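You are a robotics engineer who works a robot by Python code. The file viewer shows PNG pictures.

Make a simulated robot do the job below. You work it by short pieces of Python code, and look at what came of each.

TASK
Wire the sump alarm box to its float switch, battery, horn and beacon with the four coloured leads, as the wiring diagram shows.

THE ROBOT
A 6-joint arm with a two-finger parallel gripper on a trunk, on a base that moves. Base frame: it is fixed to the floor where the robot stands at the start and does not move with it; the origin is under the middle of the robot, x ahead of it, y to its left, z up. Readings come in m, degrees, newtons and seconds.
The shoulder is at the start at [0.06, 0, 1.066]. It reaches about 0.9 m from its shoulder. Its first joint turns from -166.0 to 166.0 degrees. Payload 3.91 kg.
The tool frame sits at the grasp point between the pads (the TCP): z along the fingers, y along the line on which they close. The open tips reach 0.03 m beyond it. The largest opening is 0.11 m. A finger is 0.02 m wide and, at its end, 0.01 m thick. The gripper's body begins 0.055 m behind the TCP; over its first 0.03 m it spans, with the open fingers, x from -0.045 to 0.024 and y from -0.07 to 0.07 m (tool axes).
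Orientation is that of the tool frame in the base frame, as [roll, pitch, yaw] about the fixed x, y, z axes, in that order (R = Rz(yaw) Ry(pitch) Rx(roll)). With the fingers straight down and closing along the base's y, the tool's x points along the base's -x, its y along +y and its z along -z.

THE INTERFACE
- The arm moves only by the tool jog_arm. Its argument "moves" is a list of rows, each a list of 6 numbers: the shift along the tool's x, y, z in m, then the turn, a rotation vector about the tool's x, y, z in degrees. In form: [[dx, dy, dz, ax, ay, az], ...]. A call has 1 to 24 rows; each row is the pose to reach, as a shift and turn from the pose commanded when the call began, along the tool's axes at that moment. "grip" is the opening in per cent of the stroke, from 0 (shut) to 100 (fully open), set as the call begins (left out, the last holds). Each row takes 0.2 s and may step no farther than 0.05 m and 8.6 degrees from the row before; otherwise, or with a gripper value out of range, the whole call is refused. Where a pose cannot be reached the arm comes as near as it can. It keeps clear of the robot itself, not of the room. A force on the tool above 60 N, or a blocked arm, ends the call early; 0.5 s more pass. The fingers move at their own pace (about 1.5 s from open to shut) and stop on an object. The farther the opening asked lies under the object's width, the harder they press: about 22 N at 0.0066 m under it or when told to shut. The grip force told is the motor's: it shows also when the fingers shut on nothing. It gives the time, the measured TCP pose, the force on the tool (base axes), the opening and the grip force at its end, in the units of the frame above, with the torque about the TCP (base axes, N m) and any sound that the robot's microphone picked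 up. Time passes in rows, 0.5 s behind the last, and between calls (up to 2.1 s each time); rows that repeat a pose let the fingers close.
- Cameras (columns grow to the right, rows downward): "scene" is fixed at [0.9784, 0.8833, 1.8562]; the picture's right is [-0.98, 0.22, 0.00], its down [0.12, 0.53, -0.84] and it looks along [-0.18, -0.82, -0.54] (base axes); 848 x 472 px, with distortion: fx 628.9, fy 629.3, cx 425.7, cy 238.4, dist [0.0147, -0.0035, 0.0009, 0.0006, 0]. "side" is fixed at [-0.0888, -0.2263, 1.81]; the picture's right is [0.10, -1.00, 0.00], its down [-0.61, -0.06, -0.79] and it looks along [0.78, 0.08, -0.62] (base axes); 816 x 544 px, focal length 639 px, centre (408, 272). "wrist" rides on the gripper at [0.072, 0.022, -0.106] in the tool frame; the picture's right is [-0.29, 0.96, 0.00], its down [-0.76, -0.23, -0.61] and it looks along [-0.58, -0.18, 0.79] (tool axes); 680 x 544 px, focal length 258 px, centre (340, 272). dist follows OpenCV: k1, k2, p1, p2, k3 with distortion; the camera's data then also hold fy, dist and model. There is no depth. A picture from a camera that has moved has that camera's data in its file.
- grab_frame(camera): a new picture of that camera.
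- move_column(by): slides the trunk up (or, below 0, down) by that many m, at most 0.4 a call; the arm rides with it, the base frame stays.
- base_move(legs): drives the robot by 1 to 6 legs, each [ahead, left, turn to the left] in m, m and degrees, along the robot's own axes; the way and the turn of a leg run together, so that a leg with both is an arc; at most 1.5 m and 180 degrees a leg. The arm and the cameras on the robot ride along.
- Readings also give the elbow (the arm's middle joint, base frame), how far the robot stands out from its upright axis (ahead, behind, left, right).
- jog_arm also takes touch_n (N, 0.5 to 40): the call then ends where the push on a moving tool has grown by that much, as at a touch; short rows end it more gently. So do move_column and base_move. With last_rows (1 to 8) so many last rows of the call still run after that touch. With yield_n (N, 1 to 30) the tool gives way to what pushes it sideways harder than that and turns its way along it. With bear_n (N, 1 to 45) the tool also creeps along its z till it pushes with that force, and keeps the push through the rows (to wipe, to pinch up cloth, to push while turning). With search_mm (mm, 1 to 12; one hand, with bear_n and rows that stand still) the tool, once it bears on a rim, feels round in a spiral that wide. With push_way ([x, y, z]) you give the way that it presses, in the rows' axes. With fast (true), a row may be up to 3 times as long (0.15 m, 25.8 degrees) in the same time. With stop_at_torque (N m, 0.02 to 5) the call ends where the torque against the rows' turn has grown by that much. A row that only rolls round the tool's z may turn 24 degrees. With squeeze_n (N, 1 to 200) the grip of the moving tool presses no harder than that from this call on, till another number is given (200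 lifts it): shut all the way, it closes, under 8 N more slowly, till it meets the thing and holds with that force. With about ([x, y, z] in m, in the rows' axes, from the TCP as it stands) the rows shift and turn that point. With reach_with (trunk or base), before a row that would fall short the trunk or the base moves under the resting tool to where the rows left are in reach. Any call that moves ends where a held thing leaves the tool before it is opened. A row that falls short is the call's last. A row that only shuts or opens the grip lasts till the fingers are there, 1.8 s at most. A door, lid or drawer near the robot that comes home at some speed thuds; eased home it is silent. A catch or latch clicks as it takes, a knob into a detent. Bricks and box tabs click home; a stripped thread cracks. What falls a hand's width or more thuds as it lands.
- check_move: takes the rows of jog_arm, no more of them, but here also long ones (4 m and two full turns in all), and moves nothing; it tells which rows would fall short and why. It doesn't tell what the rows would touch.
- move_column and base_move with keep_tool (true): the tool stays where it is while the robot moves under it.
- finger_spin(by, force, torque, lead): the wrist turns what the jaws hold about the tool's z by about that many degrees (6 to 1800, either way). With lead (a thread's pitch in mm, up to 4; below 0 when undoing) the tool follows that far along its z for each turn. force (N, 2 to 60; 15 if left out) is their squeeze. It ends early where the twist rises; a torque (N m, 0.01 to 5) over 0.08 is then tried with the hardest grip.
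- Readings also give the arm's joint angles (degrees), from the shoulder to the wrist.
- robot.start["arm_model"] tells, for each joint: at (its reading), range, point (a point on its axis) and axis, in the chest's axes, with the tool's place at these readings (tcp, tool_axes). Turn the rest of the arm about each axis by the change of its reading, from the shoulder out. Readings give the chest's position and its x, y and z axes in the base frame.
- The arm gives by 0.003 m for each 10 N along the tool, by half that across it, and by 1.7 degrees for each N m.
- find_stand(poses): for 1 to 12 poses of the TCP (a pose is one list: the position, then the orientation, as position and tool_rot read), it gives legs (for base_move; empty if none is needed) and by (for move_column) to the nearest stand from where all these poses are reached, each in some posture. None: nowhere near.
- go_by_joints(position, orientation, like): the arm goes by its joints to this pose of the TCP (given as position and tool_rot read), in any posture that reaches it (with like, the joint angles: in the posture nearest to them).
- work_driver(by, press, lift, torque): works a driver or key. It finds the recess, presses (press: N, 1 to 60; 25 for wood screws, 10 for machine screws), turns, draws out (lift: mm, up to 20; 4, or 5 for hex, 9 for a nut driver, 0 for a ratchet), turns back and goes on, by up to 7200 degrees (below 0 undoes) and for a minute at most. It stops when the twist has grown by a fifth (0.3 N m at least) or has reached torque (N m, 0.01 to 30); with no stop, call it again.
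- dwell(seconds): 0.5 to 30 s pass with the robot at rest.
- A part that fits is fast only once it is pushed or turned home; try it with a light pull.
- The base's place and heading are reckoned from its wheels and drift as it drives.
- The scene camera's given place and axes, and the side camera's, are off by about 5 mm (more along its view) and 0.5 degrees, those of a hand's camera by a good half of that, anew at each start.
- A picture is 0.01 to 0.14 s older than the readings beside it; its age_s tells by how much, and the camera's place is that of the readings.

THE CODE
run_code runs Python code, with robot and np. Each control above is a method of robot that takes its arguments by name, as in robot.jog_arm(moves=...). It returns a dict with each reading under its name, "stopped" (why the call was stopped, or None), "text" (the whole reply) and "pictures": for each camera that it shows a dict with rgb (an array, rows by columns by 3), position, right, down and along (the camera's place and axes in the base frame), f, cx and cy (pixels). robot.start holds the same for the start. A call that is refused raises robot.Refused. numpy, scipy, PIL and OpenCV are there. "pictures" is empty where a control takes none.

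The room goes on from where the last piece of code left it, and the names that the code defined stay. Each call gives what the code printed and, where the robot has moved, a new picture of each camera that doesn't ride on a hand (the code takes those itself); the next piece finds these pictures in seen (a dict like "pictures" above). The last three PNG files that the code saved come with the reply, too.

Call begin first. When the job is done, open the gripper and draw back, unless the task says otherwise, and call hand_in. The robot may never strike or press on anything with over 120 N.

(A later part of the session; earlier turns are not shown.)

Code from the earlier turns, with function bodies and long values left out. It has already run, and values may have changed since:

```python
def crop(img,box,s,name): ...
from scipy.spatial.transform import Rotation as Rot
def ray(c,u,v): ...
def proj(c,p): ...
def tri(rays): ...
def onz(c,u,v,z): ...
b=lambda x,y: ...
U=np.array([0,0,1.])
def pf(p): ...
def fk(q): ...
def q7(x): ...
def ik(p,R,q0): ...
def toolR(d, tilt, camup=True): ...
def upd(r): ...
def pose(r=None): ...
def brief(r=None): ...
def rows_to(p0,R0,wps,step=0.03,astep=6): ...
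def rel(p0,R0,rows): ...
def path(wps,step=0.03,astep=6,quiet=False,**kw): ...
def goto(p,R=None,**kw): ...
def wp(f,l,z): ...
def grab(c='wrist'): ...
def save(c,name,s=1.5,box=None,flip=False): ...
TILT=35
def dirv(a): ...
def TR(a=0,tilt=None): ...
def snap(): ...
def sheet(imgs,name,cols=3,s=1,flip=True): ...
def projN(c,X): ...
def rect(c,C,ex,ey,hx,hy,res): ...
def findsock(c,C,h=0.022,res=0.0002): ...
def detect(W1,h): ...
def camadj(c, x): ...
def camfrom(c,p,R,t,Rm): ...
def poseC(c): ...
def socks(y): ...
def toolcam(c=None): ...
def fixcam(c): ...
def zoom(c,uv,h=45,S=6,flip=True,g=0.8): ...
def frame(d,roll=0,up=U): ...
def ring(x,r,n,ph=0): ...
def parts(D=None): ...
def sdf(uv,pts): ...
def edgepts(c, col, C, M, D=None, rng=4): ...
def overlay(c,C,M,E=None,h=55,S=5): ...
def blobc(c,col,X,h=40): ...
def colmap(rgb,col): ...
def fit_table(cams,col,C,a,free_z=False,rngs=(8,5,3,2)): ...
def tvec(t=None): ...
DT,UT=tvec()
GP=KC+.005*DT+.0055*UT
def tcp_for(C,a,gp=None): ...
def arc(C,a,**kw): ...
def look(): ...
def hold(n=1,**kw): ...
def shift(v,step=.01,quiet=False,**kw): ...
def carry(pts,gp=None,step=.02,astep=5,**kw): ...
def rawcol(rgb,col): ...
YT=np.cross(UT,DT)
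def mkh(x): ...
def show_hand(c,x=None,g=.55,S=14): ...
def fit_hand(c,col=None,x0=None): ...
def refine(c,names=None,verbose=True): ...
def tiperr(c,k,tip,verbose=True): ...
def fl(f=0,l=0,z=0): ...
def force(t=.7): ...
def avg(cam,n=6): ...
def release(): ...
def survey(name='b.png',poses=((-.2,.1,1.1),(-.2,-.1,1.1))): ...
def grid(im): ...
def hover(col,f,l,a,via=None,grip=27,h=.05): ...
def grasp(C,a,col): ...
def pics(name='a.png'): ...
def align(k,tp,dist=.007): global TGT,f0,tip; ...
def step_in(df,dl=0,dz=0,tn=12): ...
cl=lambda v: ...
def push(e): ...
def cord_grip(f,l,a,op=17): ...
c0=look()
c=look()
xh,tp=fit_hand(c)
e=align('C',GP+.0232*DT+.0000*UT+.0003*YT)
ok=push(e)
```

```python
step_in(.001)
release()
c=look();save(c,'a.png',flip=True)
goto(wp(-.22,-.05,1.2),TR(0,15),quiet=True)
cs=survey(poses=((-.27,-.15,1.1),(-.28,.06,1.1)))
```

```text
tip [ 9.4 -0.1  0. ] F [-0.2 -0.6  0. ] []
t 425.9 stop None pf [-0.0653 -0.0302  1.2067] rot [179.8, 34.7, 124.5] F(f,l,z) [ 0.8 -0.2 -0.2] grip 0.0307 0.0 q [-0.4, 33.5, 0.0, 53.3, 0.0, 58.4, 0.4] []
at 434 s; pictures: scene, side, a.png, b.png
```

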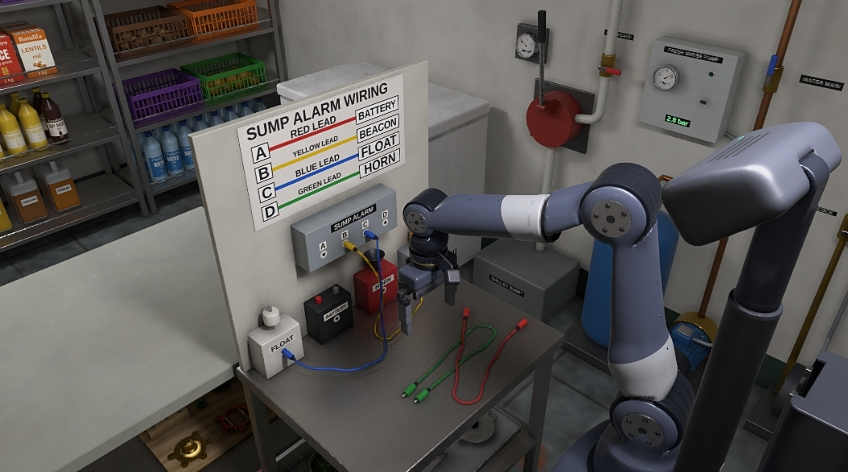

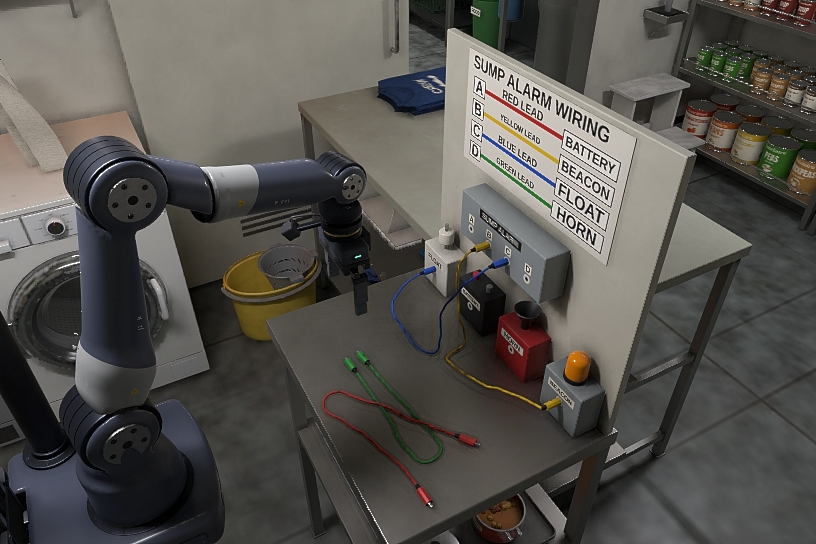

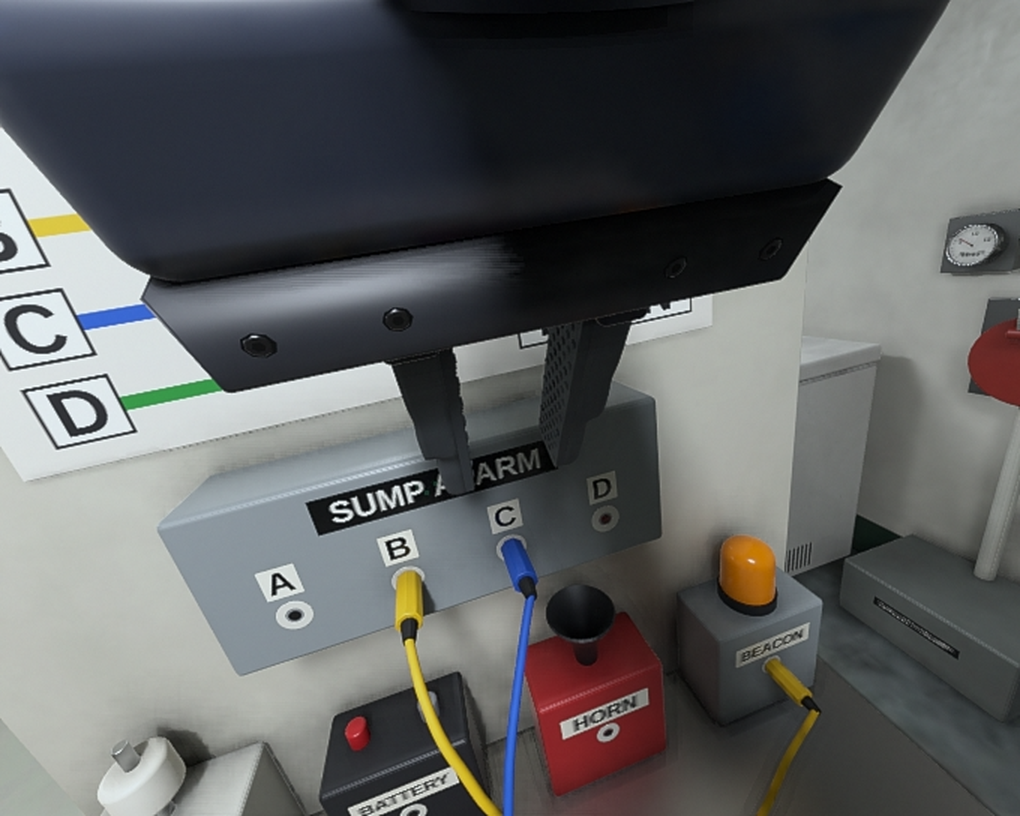

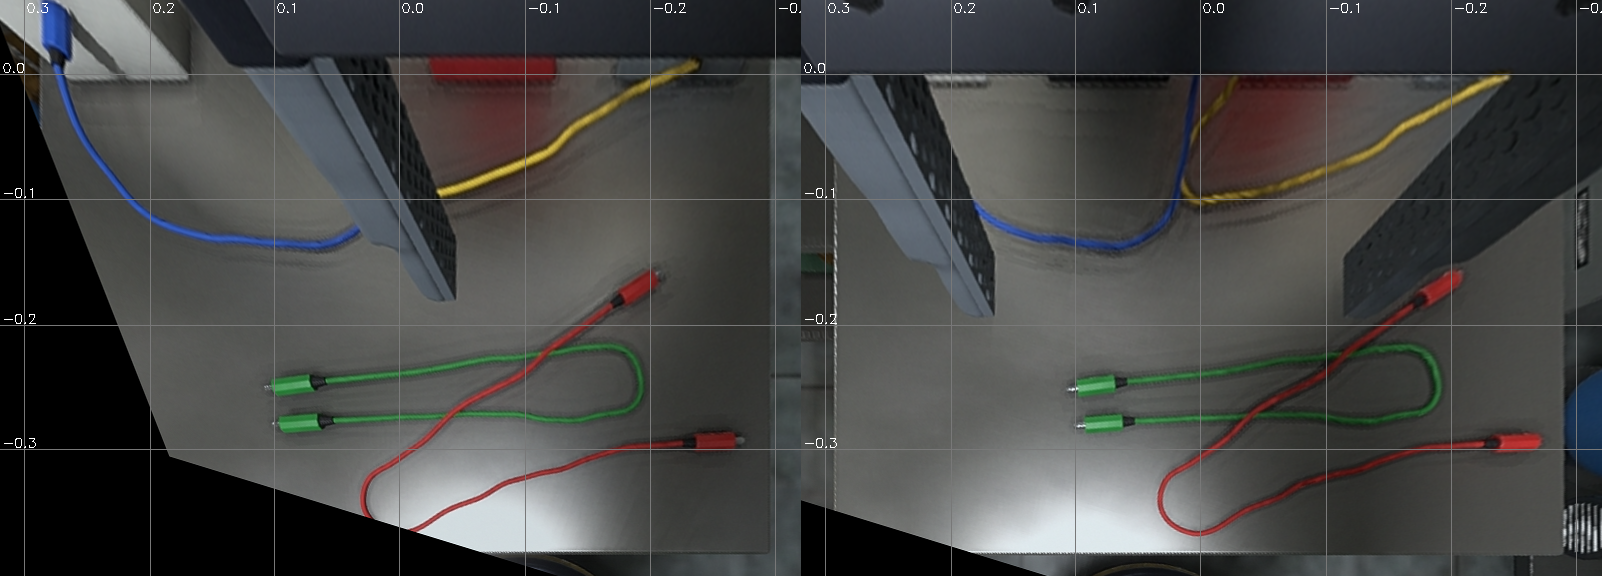

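```python
C,a=hover('r',-.294,-.251,-90,via=[(-.28,-.15,1.08,-50,20)])
```

```text
t 440.6 stop None pf [-0.2943 -0.2385  0.9426] rot [-180.0, 34.7, 34.2] F(f,l,z) [ 0.2 -0.8  0.8] grip 0.0294 0.1 q [12.1, 37.6, 0.0, 98.0, -48.6, 47.9, 112.9] []
r plug [-0.2934 -0.2492  0.8692] ang -87.3 bias -0.22 rms 0.40 n 101
at 441 s; pictures: scene, side, a.png, b.png
```

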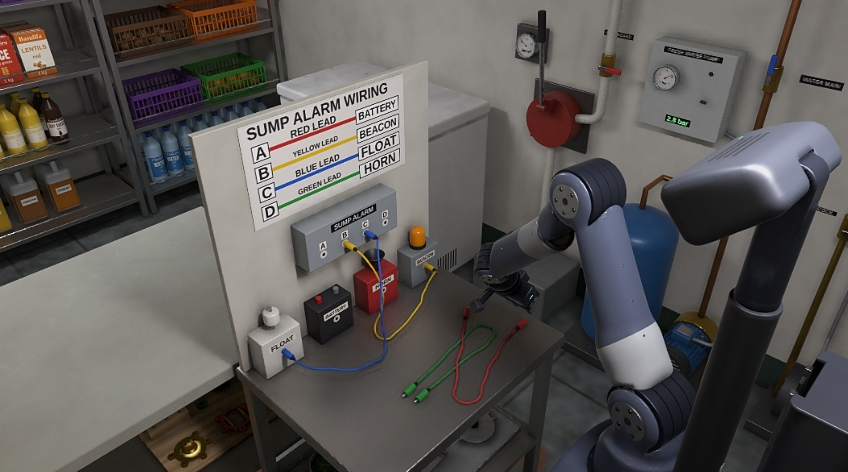

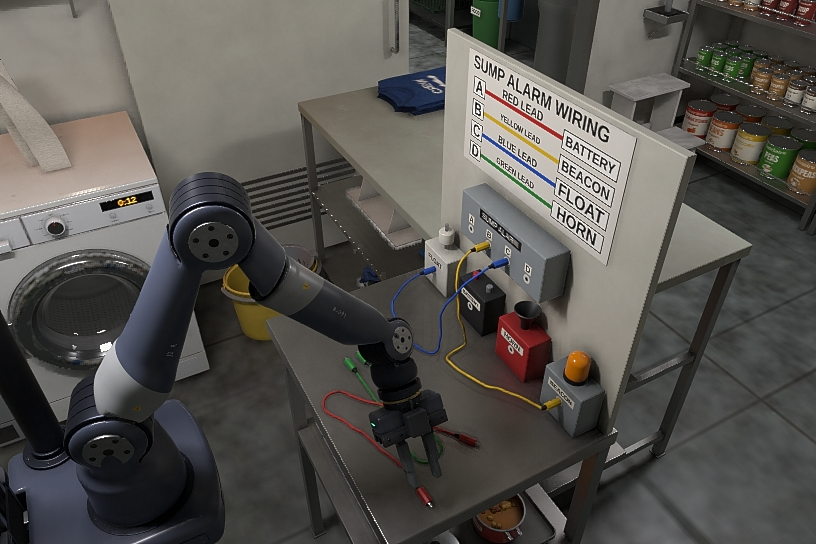

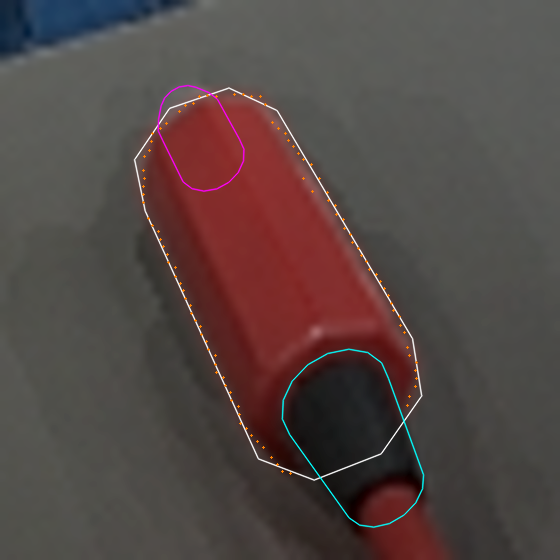

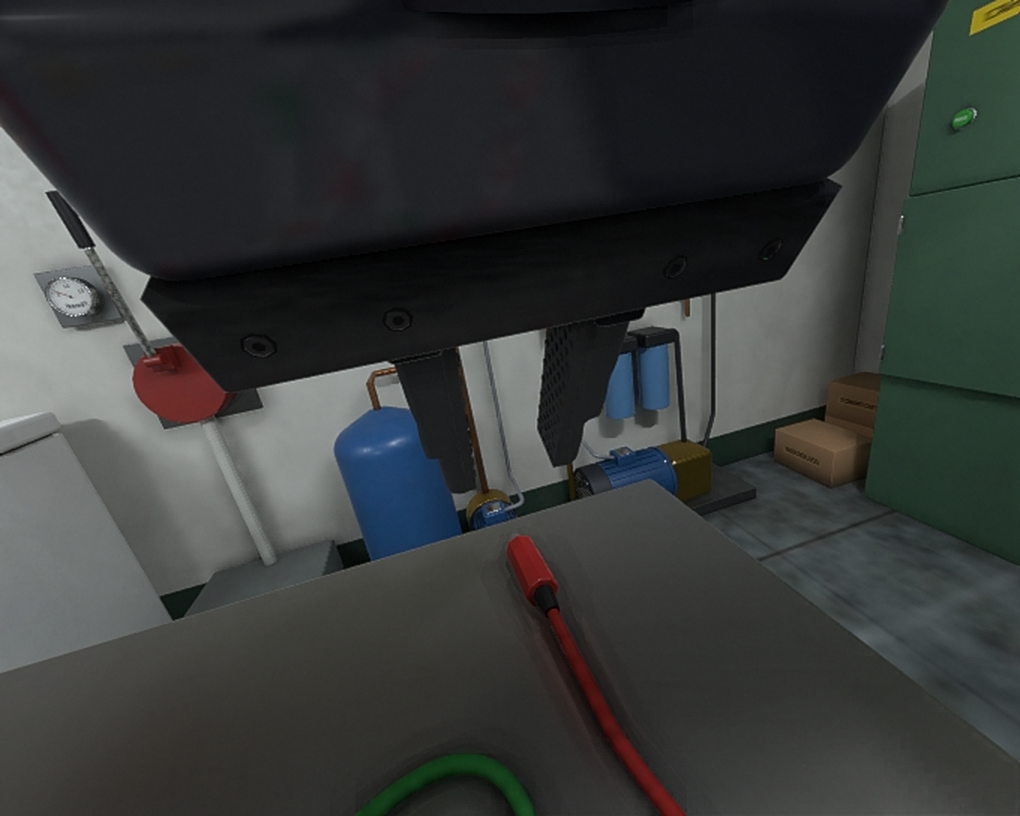

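```python
xh,tp=grasp(C,a,'r')
carry([(-.27,-.235,.12,-85),(-.21,-.19,.26,-75),(-.18,-.12,.35,-60)],step=.012,astep=4)
pics('b.png')
```

```text
t 446.9 stop stopped in row 11: the force on the tool changed by as much as was asked; the commanded pose now lies on the row's line, as far along as the tool got pf [-0.2945 -0.2364  0.89  ] rot [180.0, 35.0, 37.1] F(f,l,z) [-0.2  1.1  1.2] grip 0.029 0.1 q [11.8, 44.3, 0.0, 99.7, -56.5, 41.7, 121.2] []
t 448.9 stop None pf [-0.2945 -0.237   0.8905] rot [-179.9, 35.0, 37.2] F(f,l,z) [ 0.1 -0.2 -0.1] grip 0.0125 21.9 q [11.8, 44.2, 0.0, 99.6, -56.4, 41.8, 121.0] []
t 450.5 stop None pf [-0.2925 -0.2351  0.9207] rot [180.0, 35.0, 37.1] F(f,l,z) [-0.2  0.3  0.2] grip 0.0125 21.8 q [11.7, 40.1, 0.0, 99.5, -52.6, 44.3, 116.0] []
in hand -1.400: ax,up,y mm [ 3.9 -1.1  0.2] pitch,yaw,roll [ 1.3  1.  22.5] tip [27.3 -0.6  0.6]
in hand -1.389: ax,up,y mm [ 3.8 -1.2  0.2] pitch,yaw,roll [ 1.1  1.  23. ] tip [27.3 -0.7  0.7]
t 458.4 stop None pf [-0.19   -0.1096  1.2369] rot [-179.9, 35.2, 64.4] F(f,l,z) [ 0.3 -0.2 -0.3] grip 0.0125 21.8 q [-3.6, 22.4, 0.0, 64.1, -31.8, 78.1, 66.1] []
at 458 s; pictures: scene, side, a.png, b.png
```

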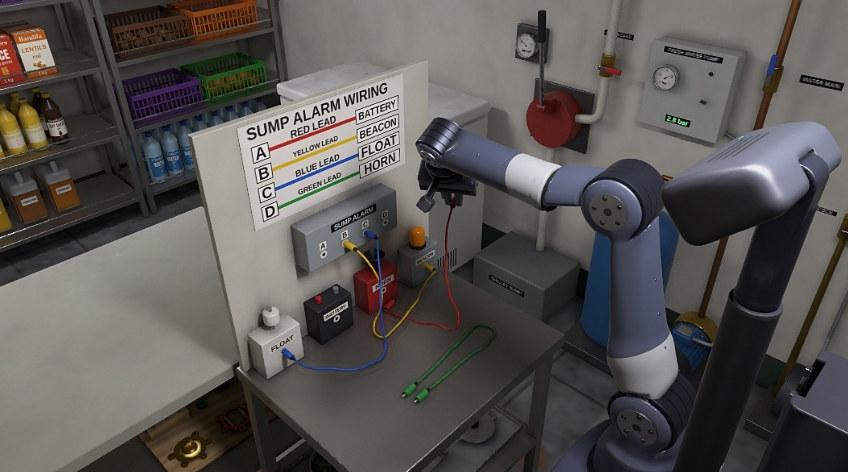

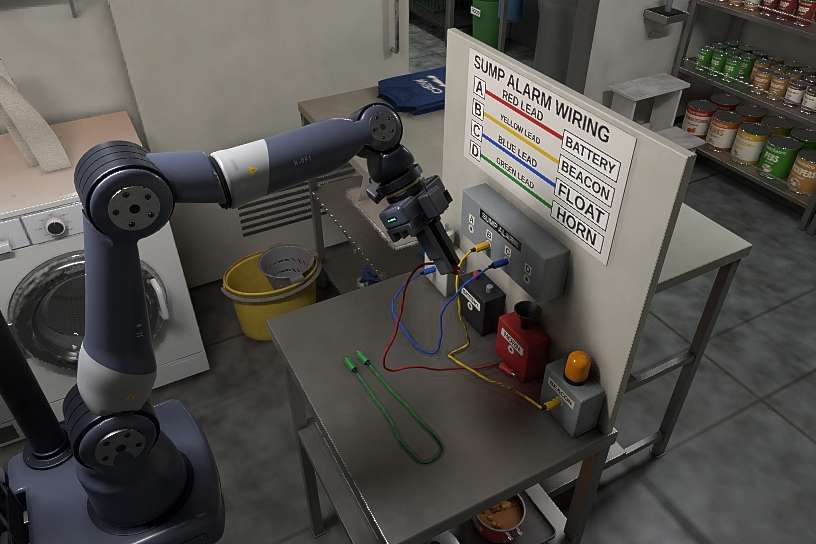

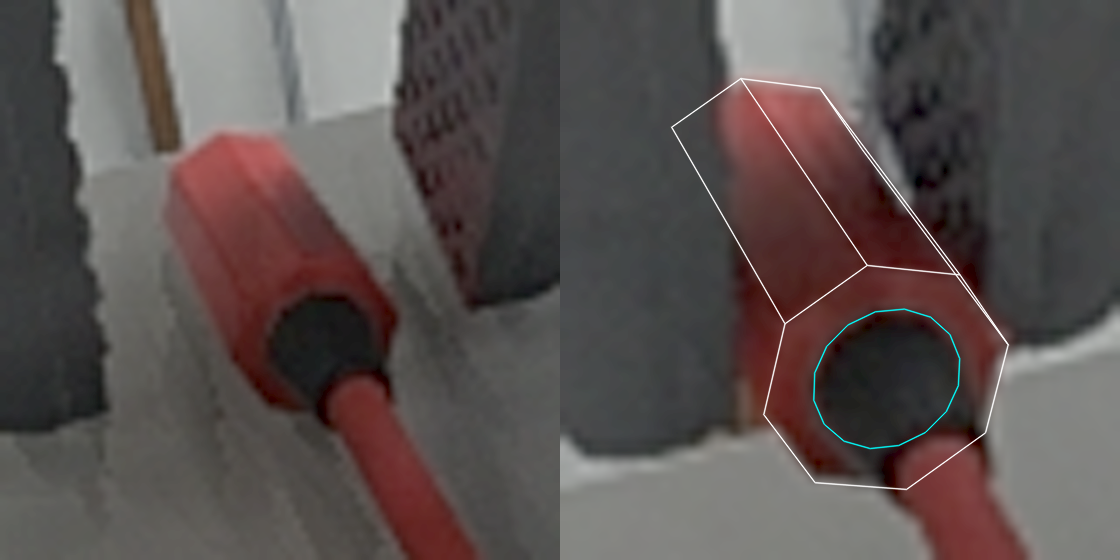

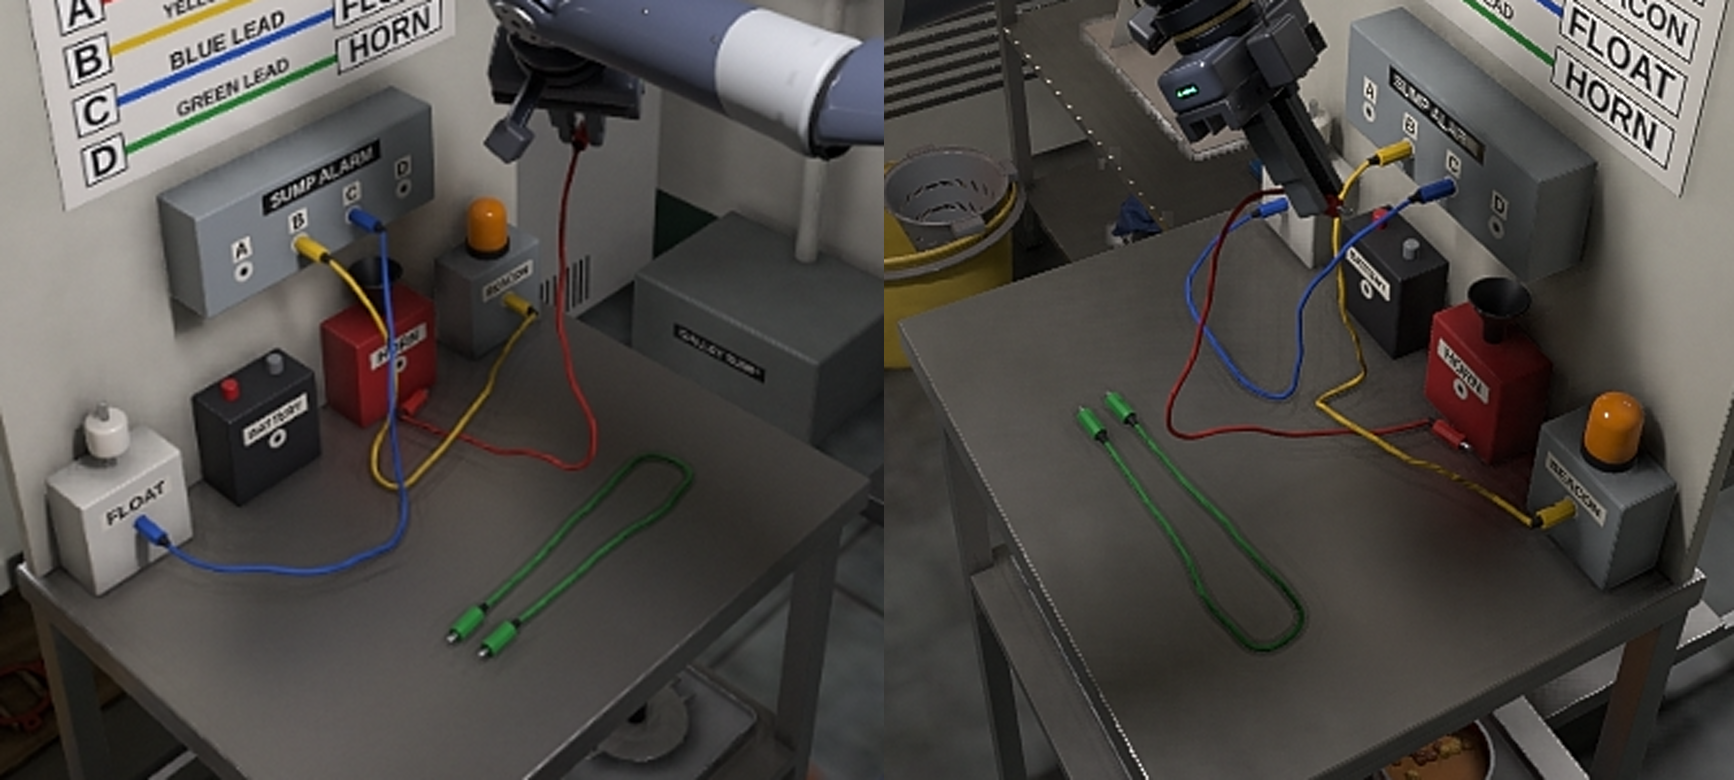

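```python
carry([(-.25,-.09,.38,-55),(-.31,-.02,.43,-45)],step=.01,astep=4)
pics('a.png')
carry([(-.29,.08,.47,-30)],step=.01,astep=4)
pics('b.png')
```

```text
t 462.7 stop None pf [-0.3194 -0.0108  1.3144] rot [179.4, 34.7, 79.7] F(f,l,z) [-0.2 -0.1 -0.1] grip 0.0125 22.0 q [-19.7, 1.2, 0.0, 74.7, -30.8, 87.4, 61.4] []
t 466.5 stop None pf [-0.3002  0.0859  1.3551] rot [-179.7, 35.2, 94.5] F(f,l,z) [ 0.7  0.5 -0.5] grip 0.0125 21.9 q [-31.5, 8.1, 0.0, 61.0, -30.6, 92.3, 55.4] []
at 467 s; pictures: scene, side, a.png, b.png
```

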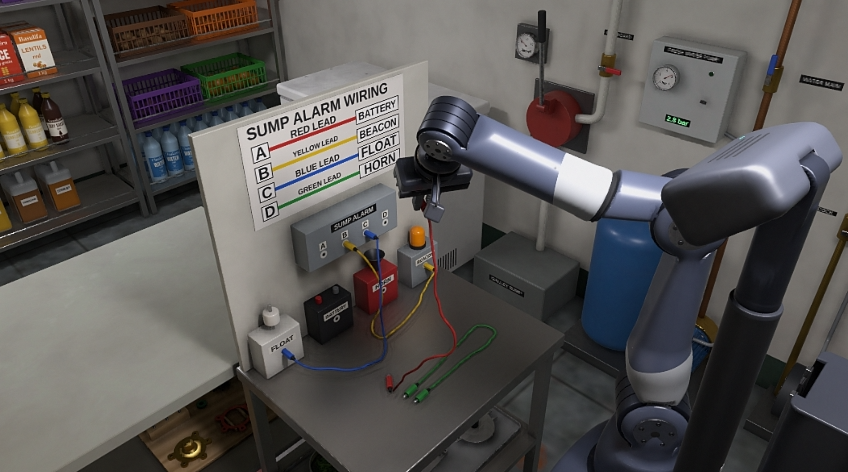

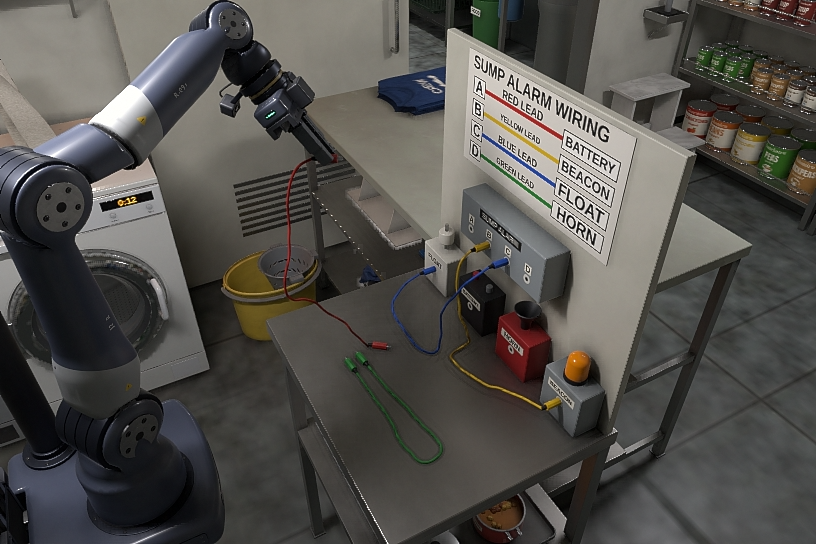

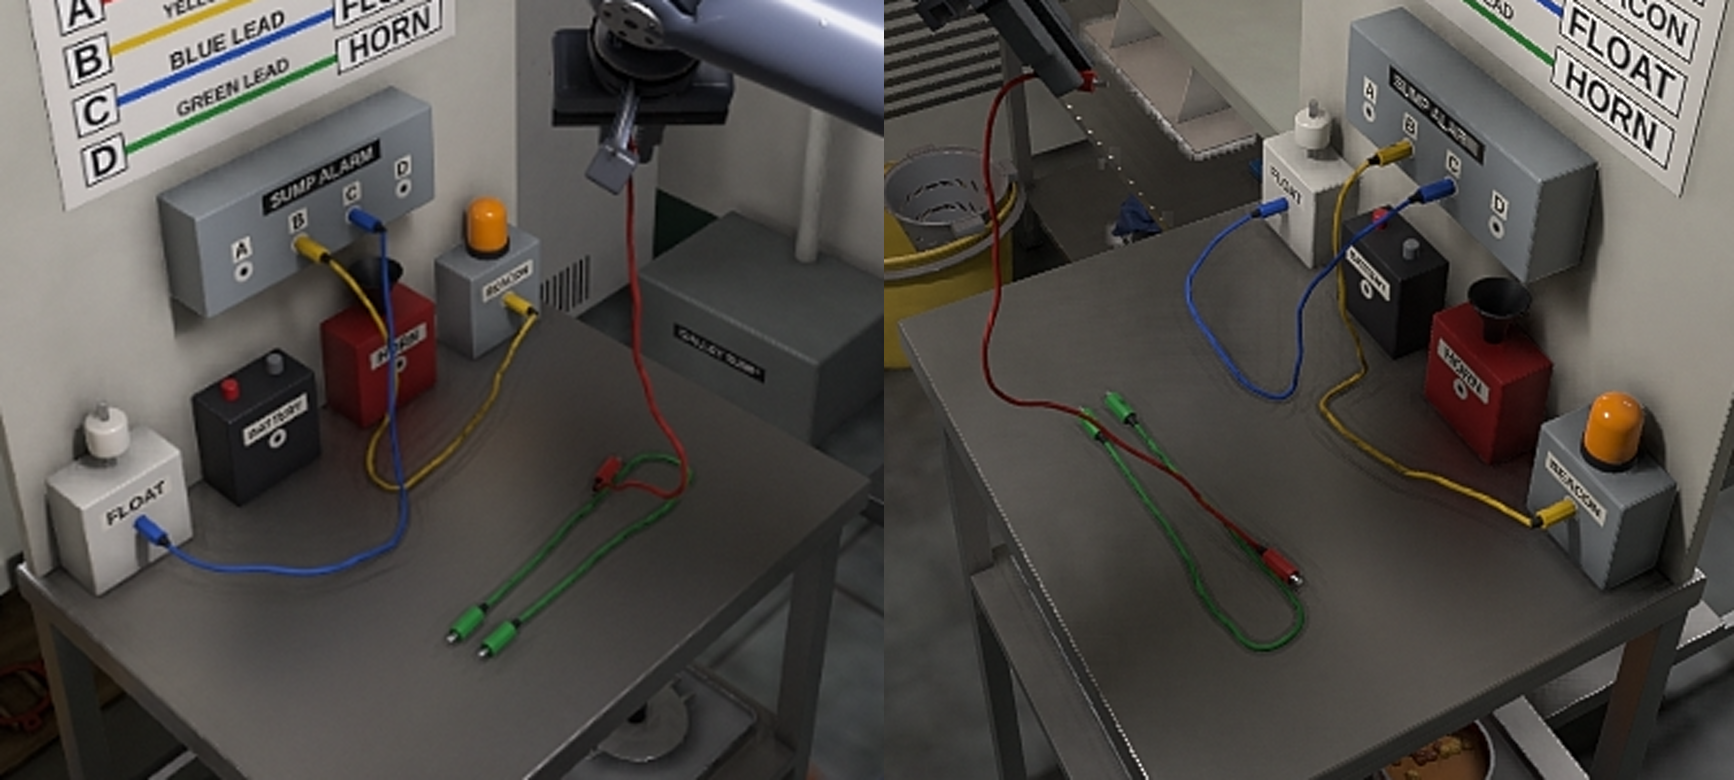

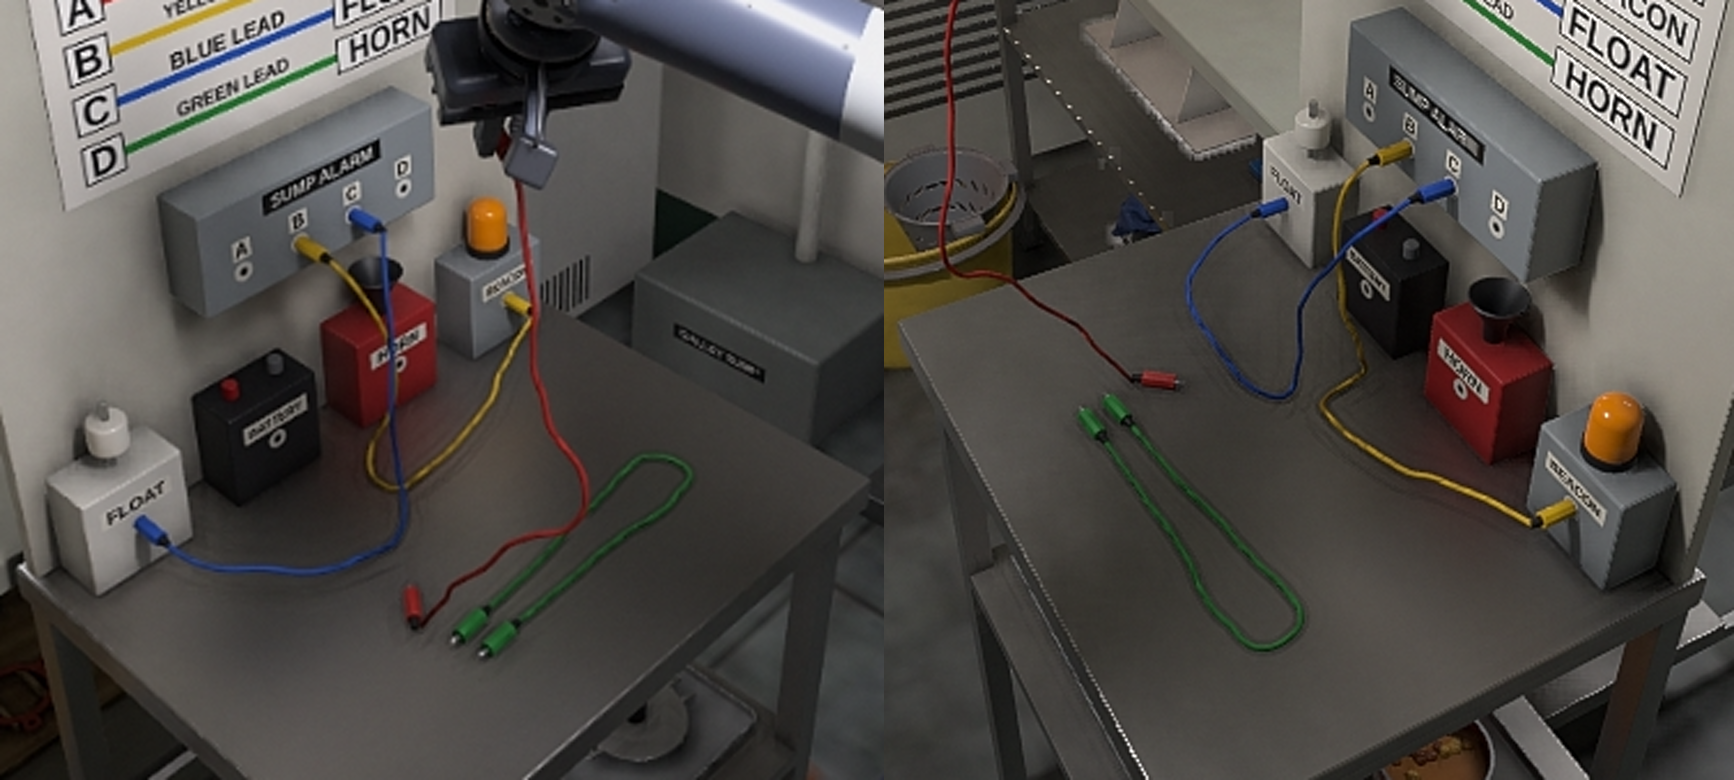

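```python
carry([(-.27,.10,.44,-15),(-.24,.10,.32,0)],step=.01,astep=4)
pics('a.png')
carry([(-.22,.11,.2,0)],step=.01,astep=4)
pics('b.png')
```

```text
t 472.5 stop None pf [-0.2527  0.0997  1.2069] rot [-180.0, 35.2, 124.3] F(f,l,z) [-0.1  0.3  0.7] grip 0.0125 21.3 q [-22.5, 7.8, 0.0, 86.7, -16.1, 53.5, 28.7] []
t 476.3 stop None pf [-0.2331  0.1101  1.0841] rot [-179.9, 35.1, 124.7] F(f,l,z) [ 0.1 -0.3  0. ] grip 0.0125 21.6 q [-22.7, 17.8, 0.0, 97.3, -23.2, 34.2, 38.3] []
at 476 s; pictures: scene, side, a.png, b.png
```

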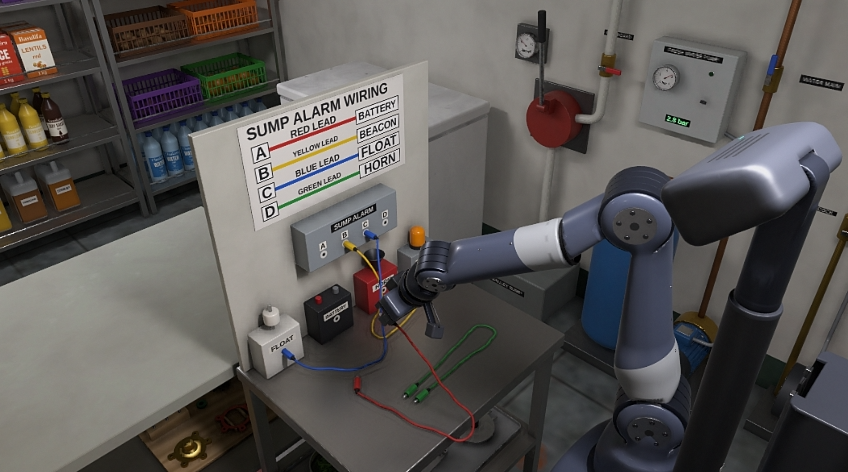

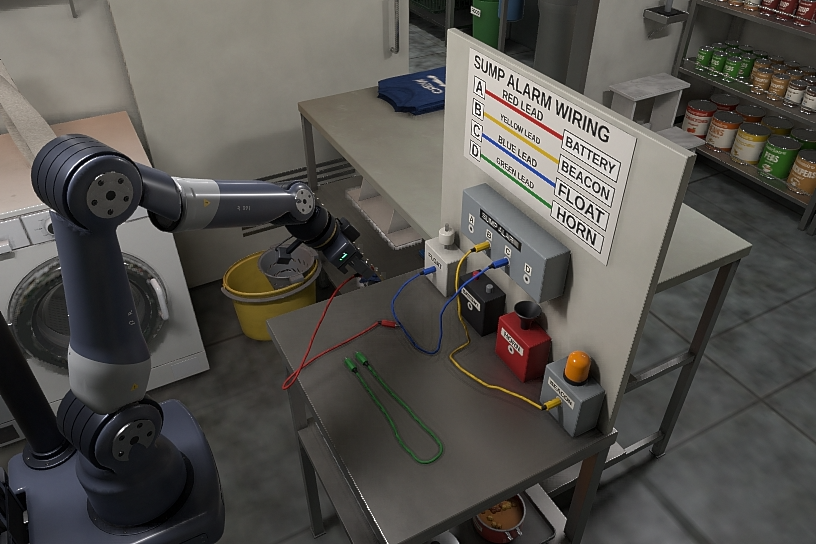

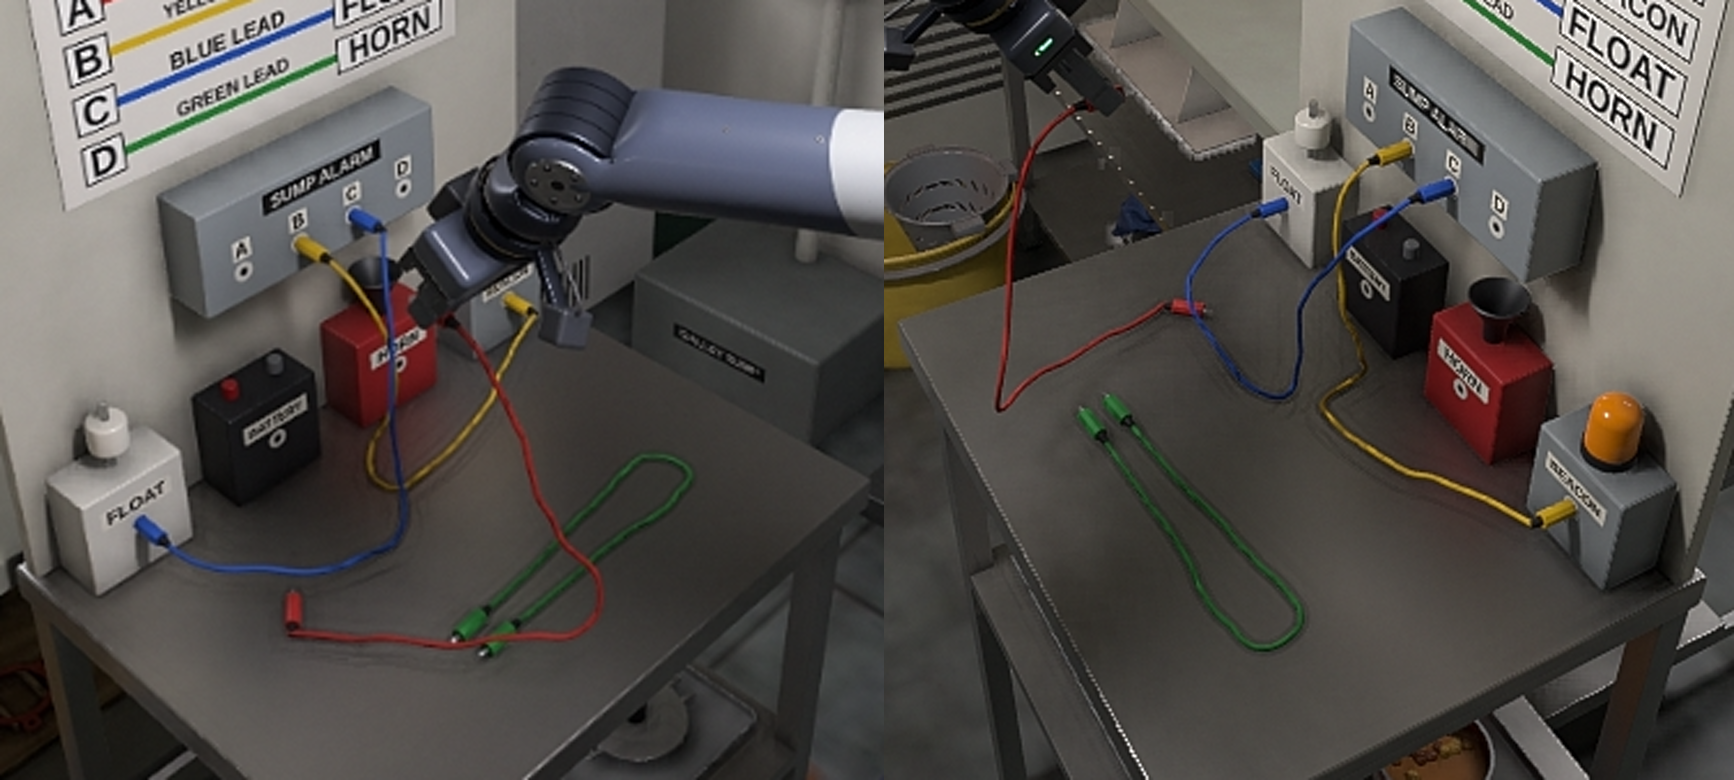

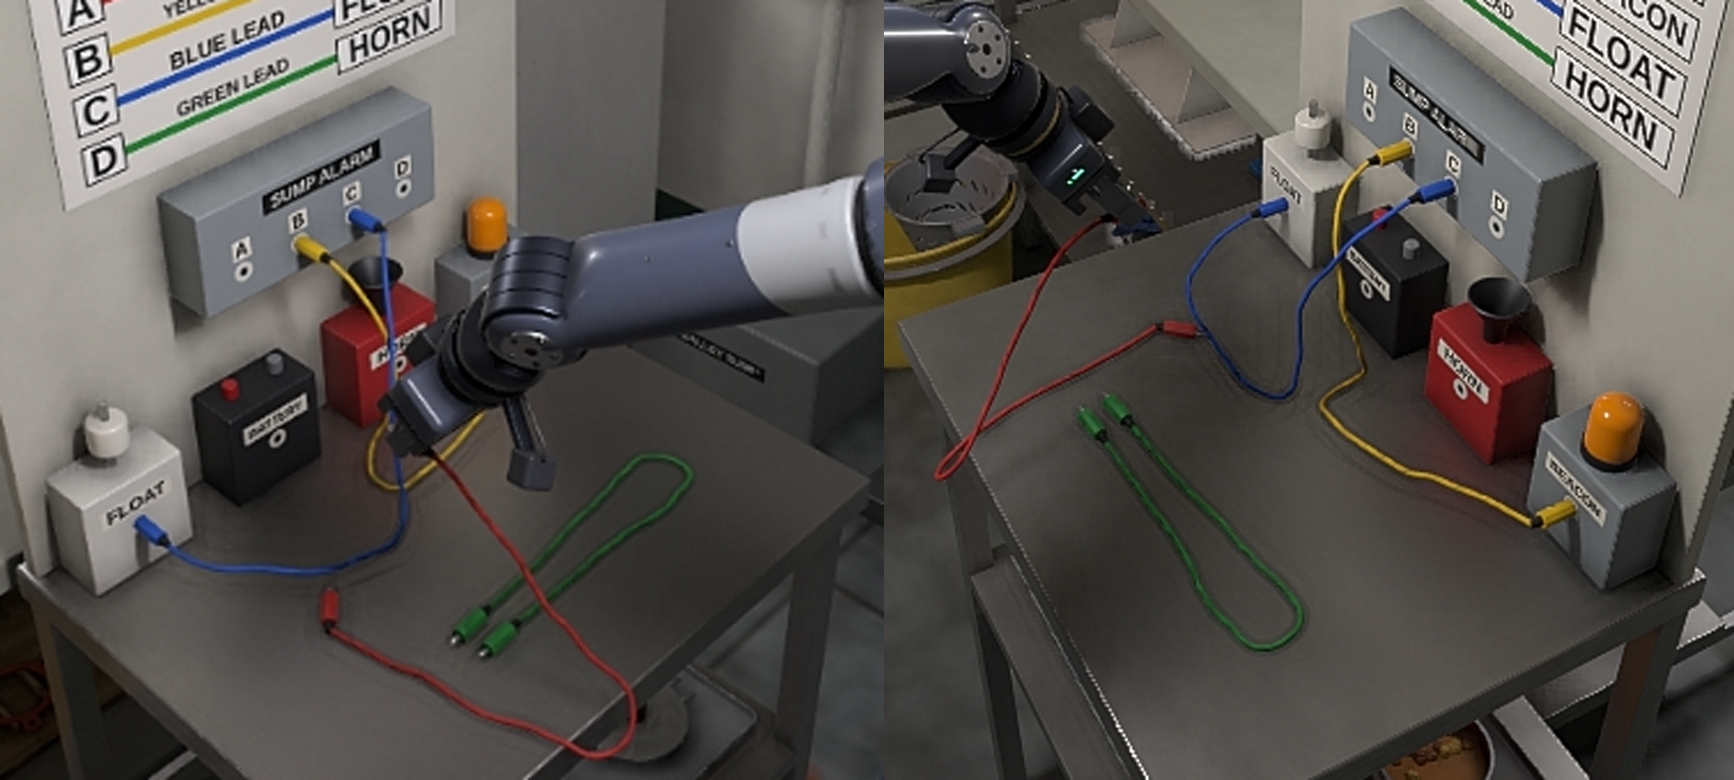

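```python
ROLL=[0]
def TR(a=0,tilt=None,roll=None):
    R=toolR(dirv(a),TILT if tilt is None else tilt,False);r=ROLL[0] if roll is None else roll
    return Rot.from_rotvec(dirv(a)*np.radians(r)).as_matrix()@R
ROLL[0]=-30
carry([(-.17,.105,.12,0)],step=.01,astep=3)
pics('a.png')
carry([(-.12,.09,.075,0),(-.075,.076,.055,0)],step=.008,touch_n=4)
pics('b.png')
c=look();xh,tp=fit_hand(c);save(c,'c.png',flip=True)
```

```text
t 479.4 stop None pf [-0.1833  0.1174  1.0035] rot [-144.9, 29.8, 144.0] F(f,l,z) [ 0.   0.9 -0.1] grip 0.0125 22.0 q [-30.8, 38.7, 0.0, 86.8, -57.4, 49.8, 58.1] []
t 485.3 stop None pf [-0.0884  0.0882  0.9383] rot [-144.9, 29.6, 143.9] F(f,l,z) [0.2 0.3 0.4] grip 0.0125 22.1 q [-22.8, 53.8, 0.0, 71.8, -58.8, 44.4, 53.4] []
in hand -1.085: ax,up,y mm [ 2.7 -0.5  0.1] pitch,yaw,roll [ 3.   0.2 19.1] tip [26.2  0.7  0.2]
in hand -1.085: ax,up,y mm [ 2.6 -0.4  0.1] pitch,yaw,roll [  2.9   0.2 -25.9] tip [26.1  0.7  0.2]
at 486 s; pictures: scene, side, a.png, b.png, c.png
```

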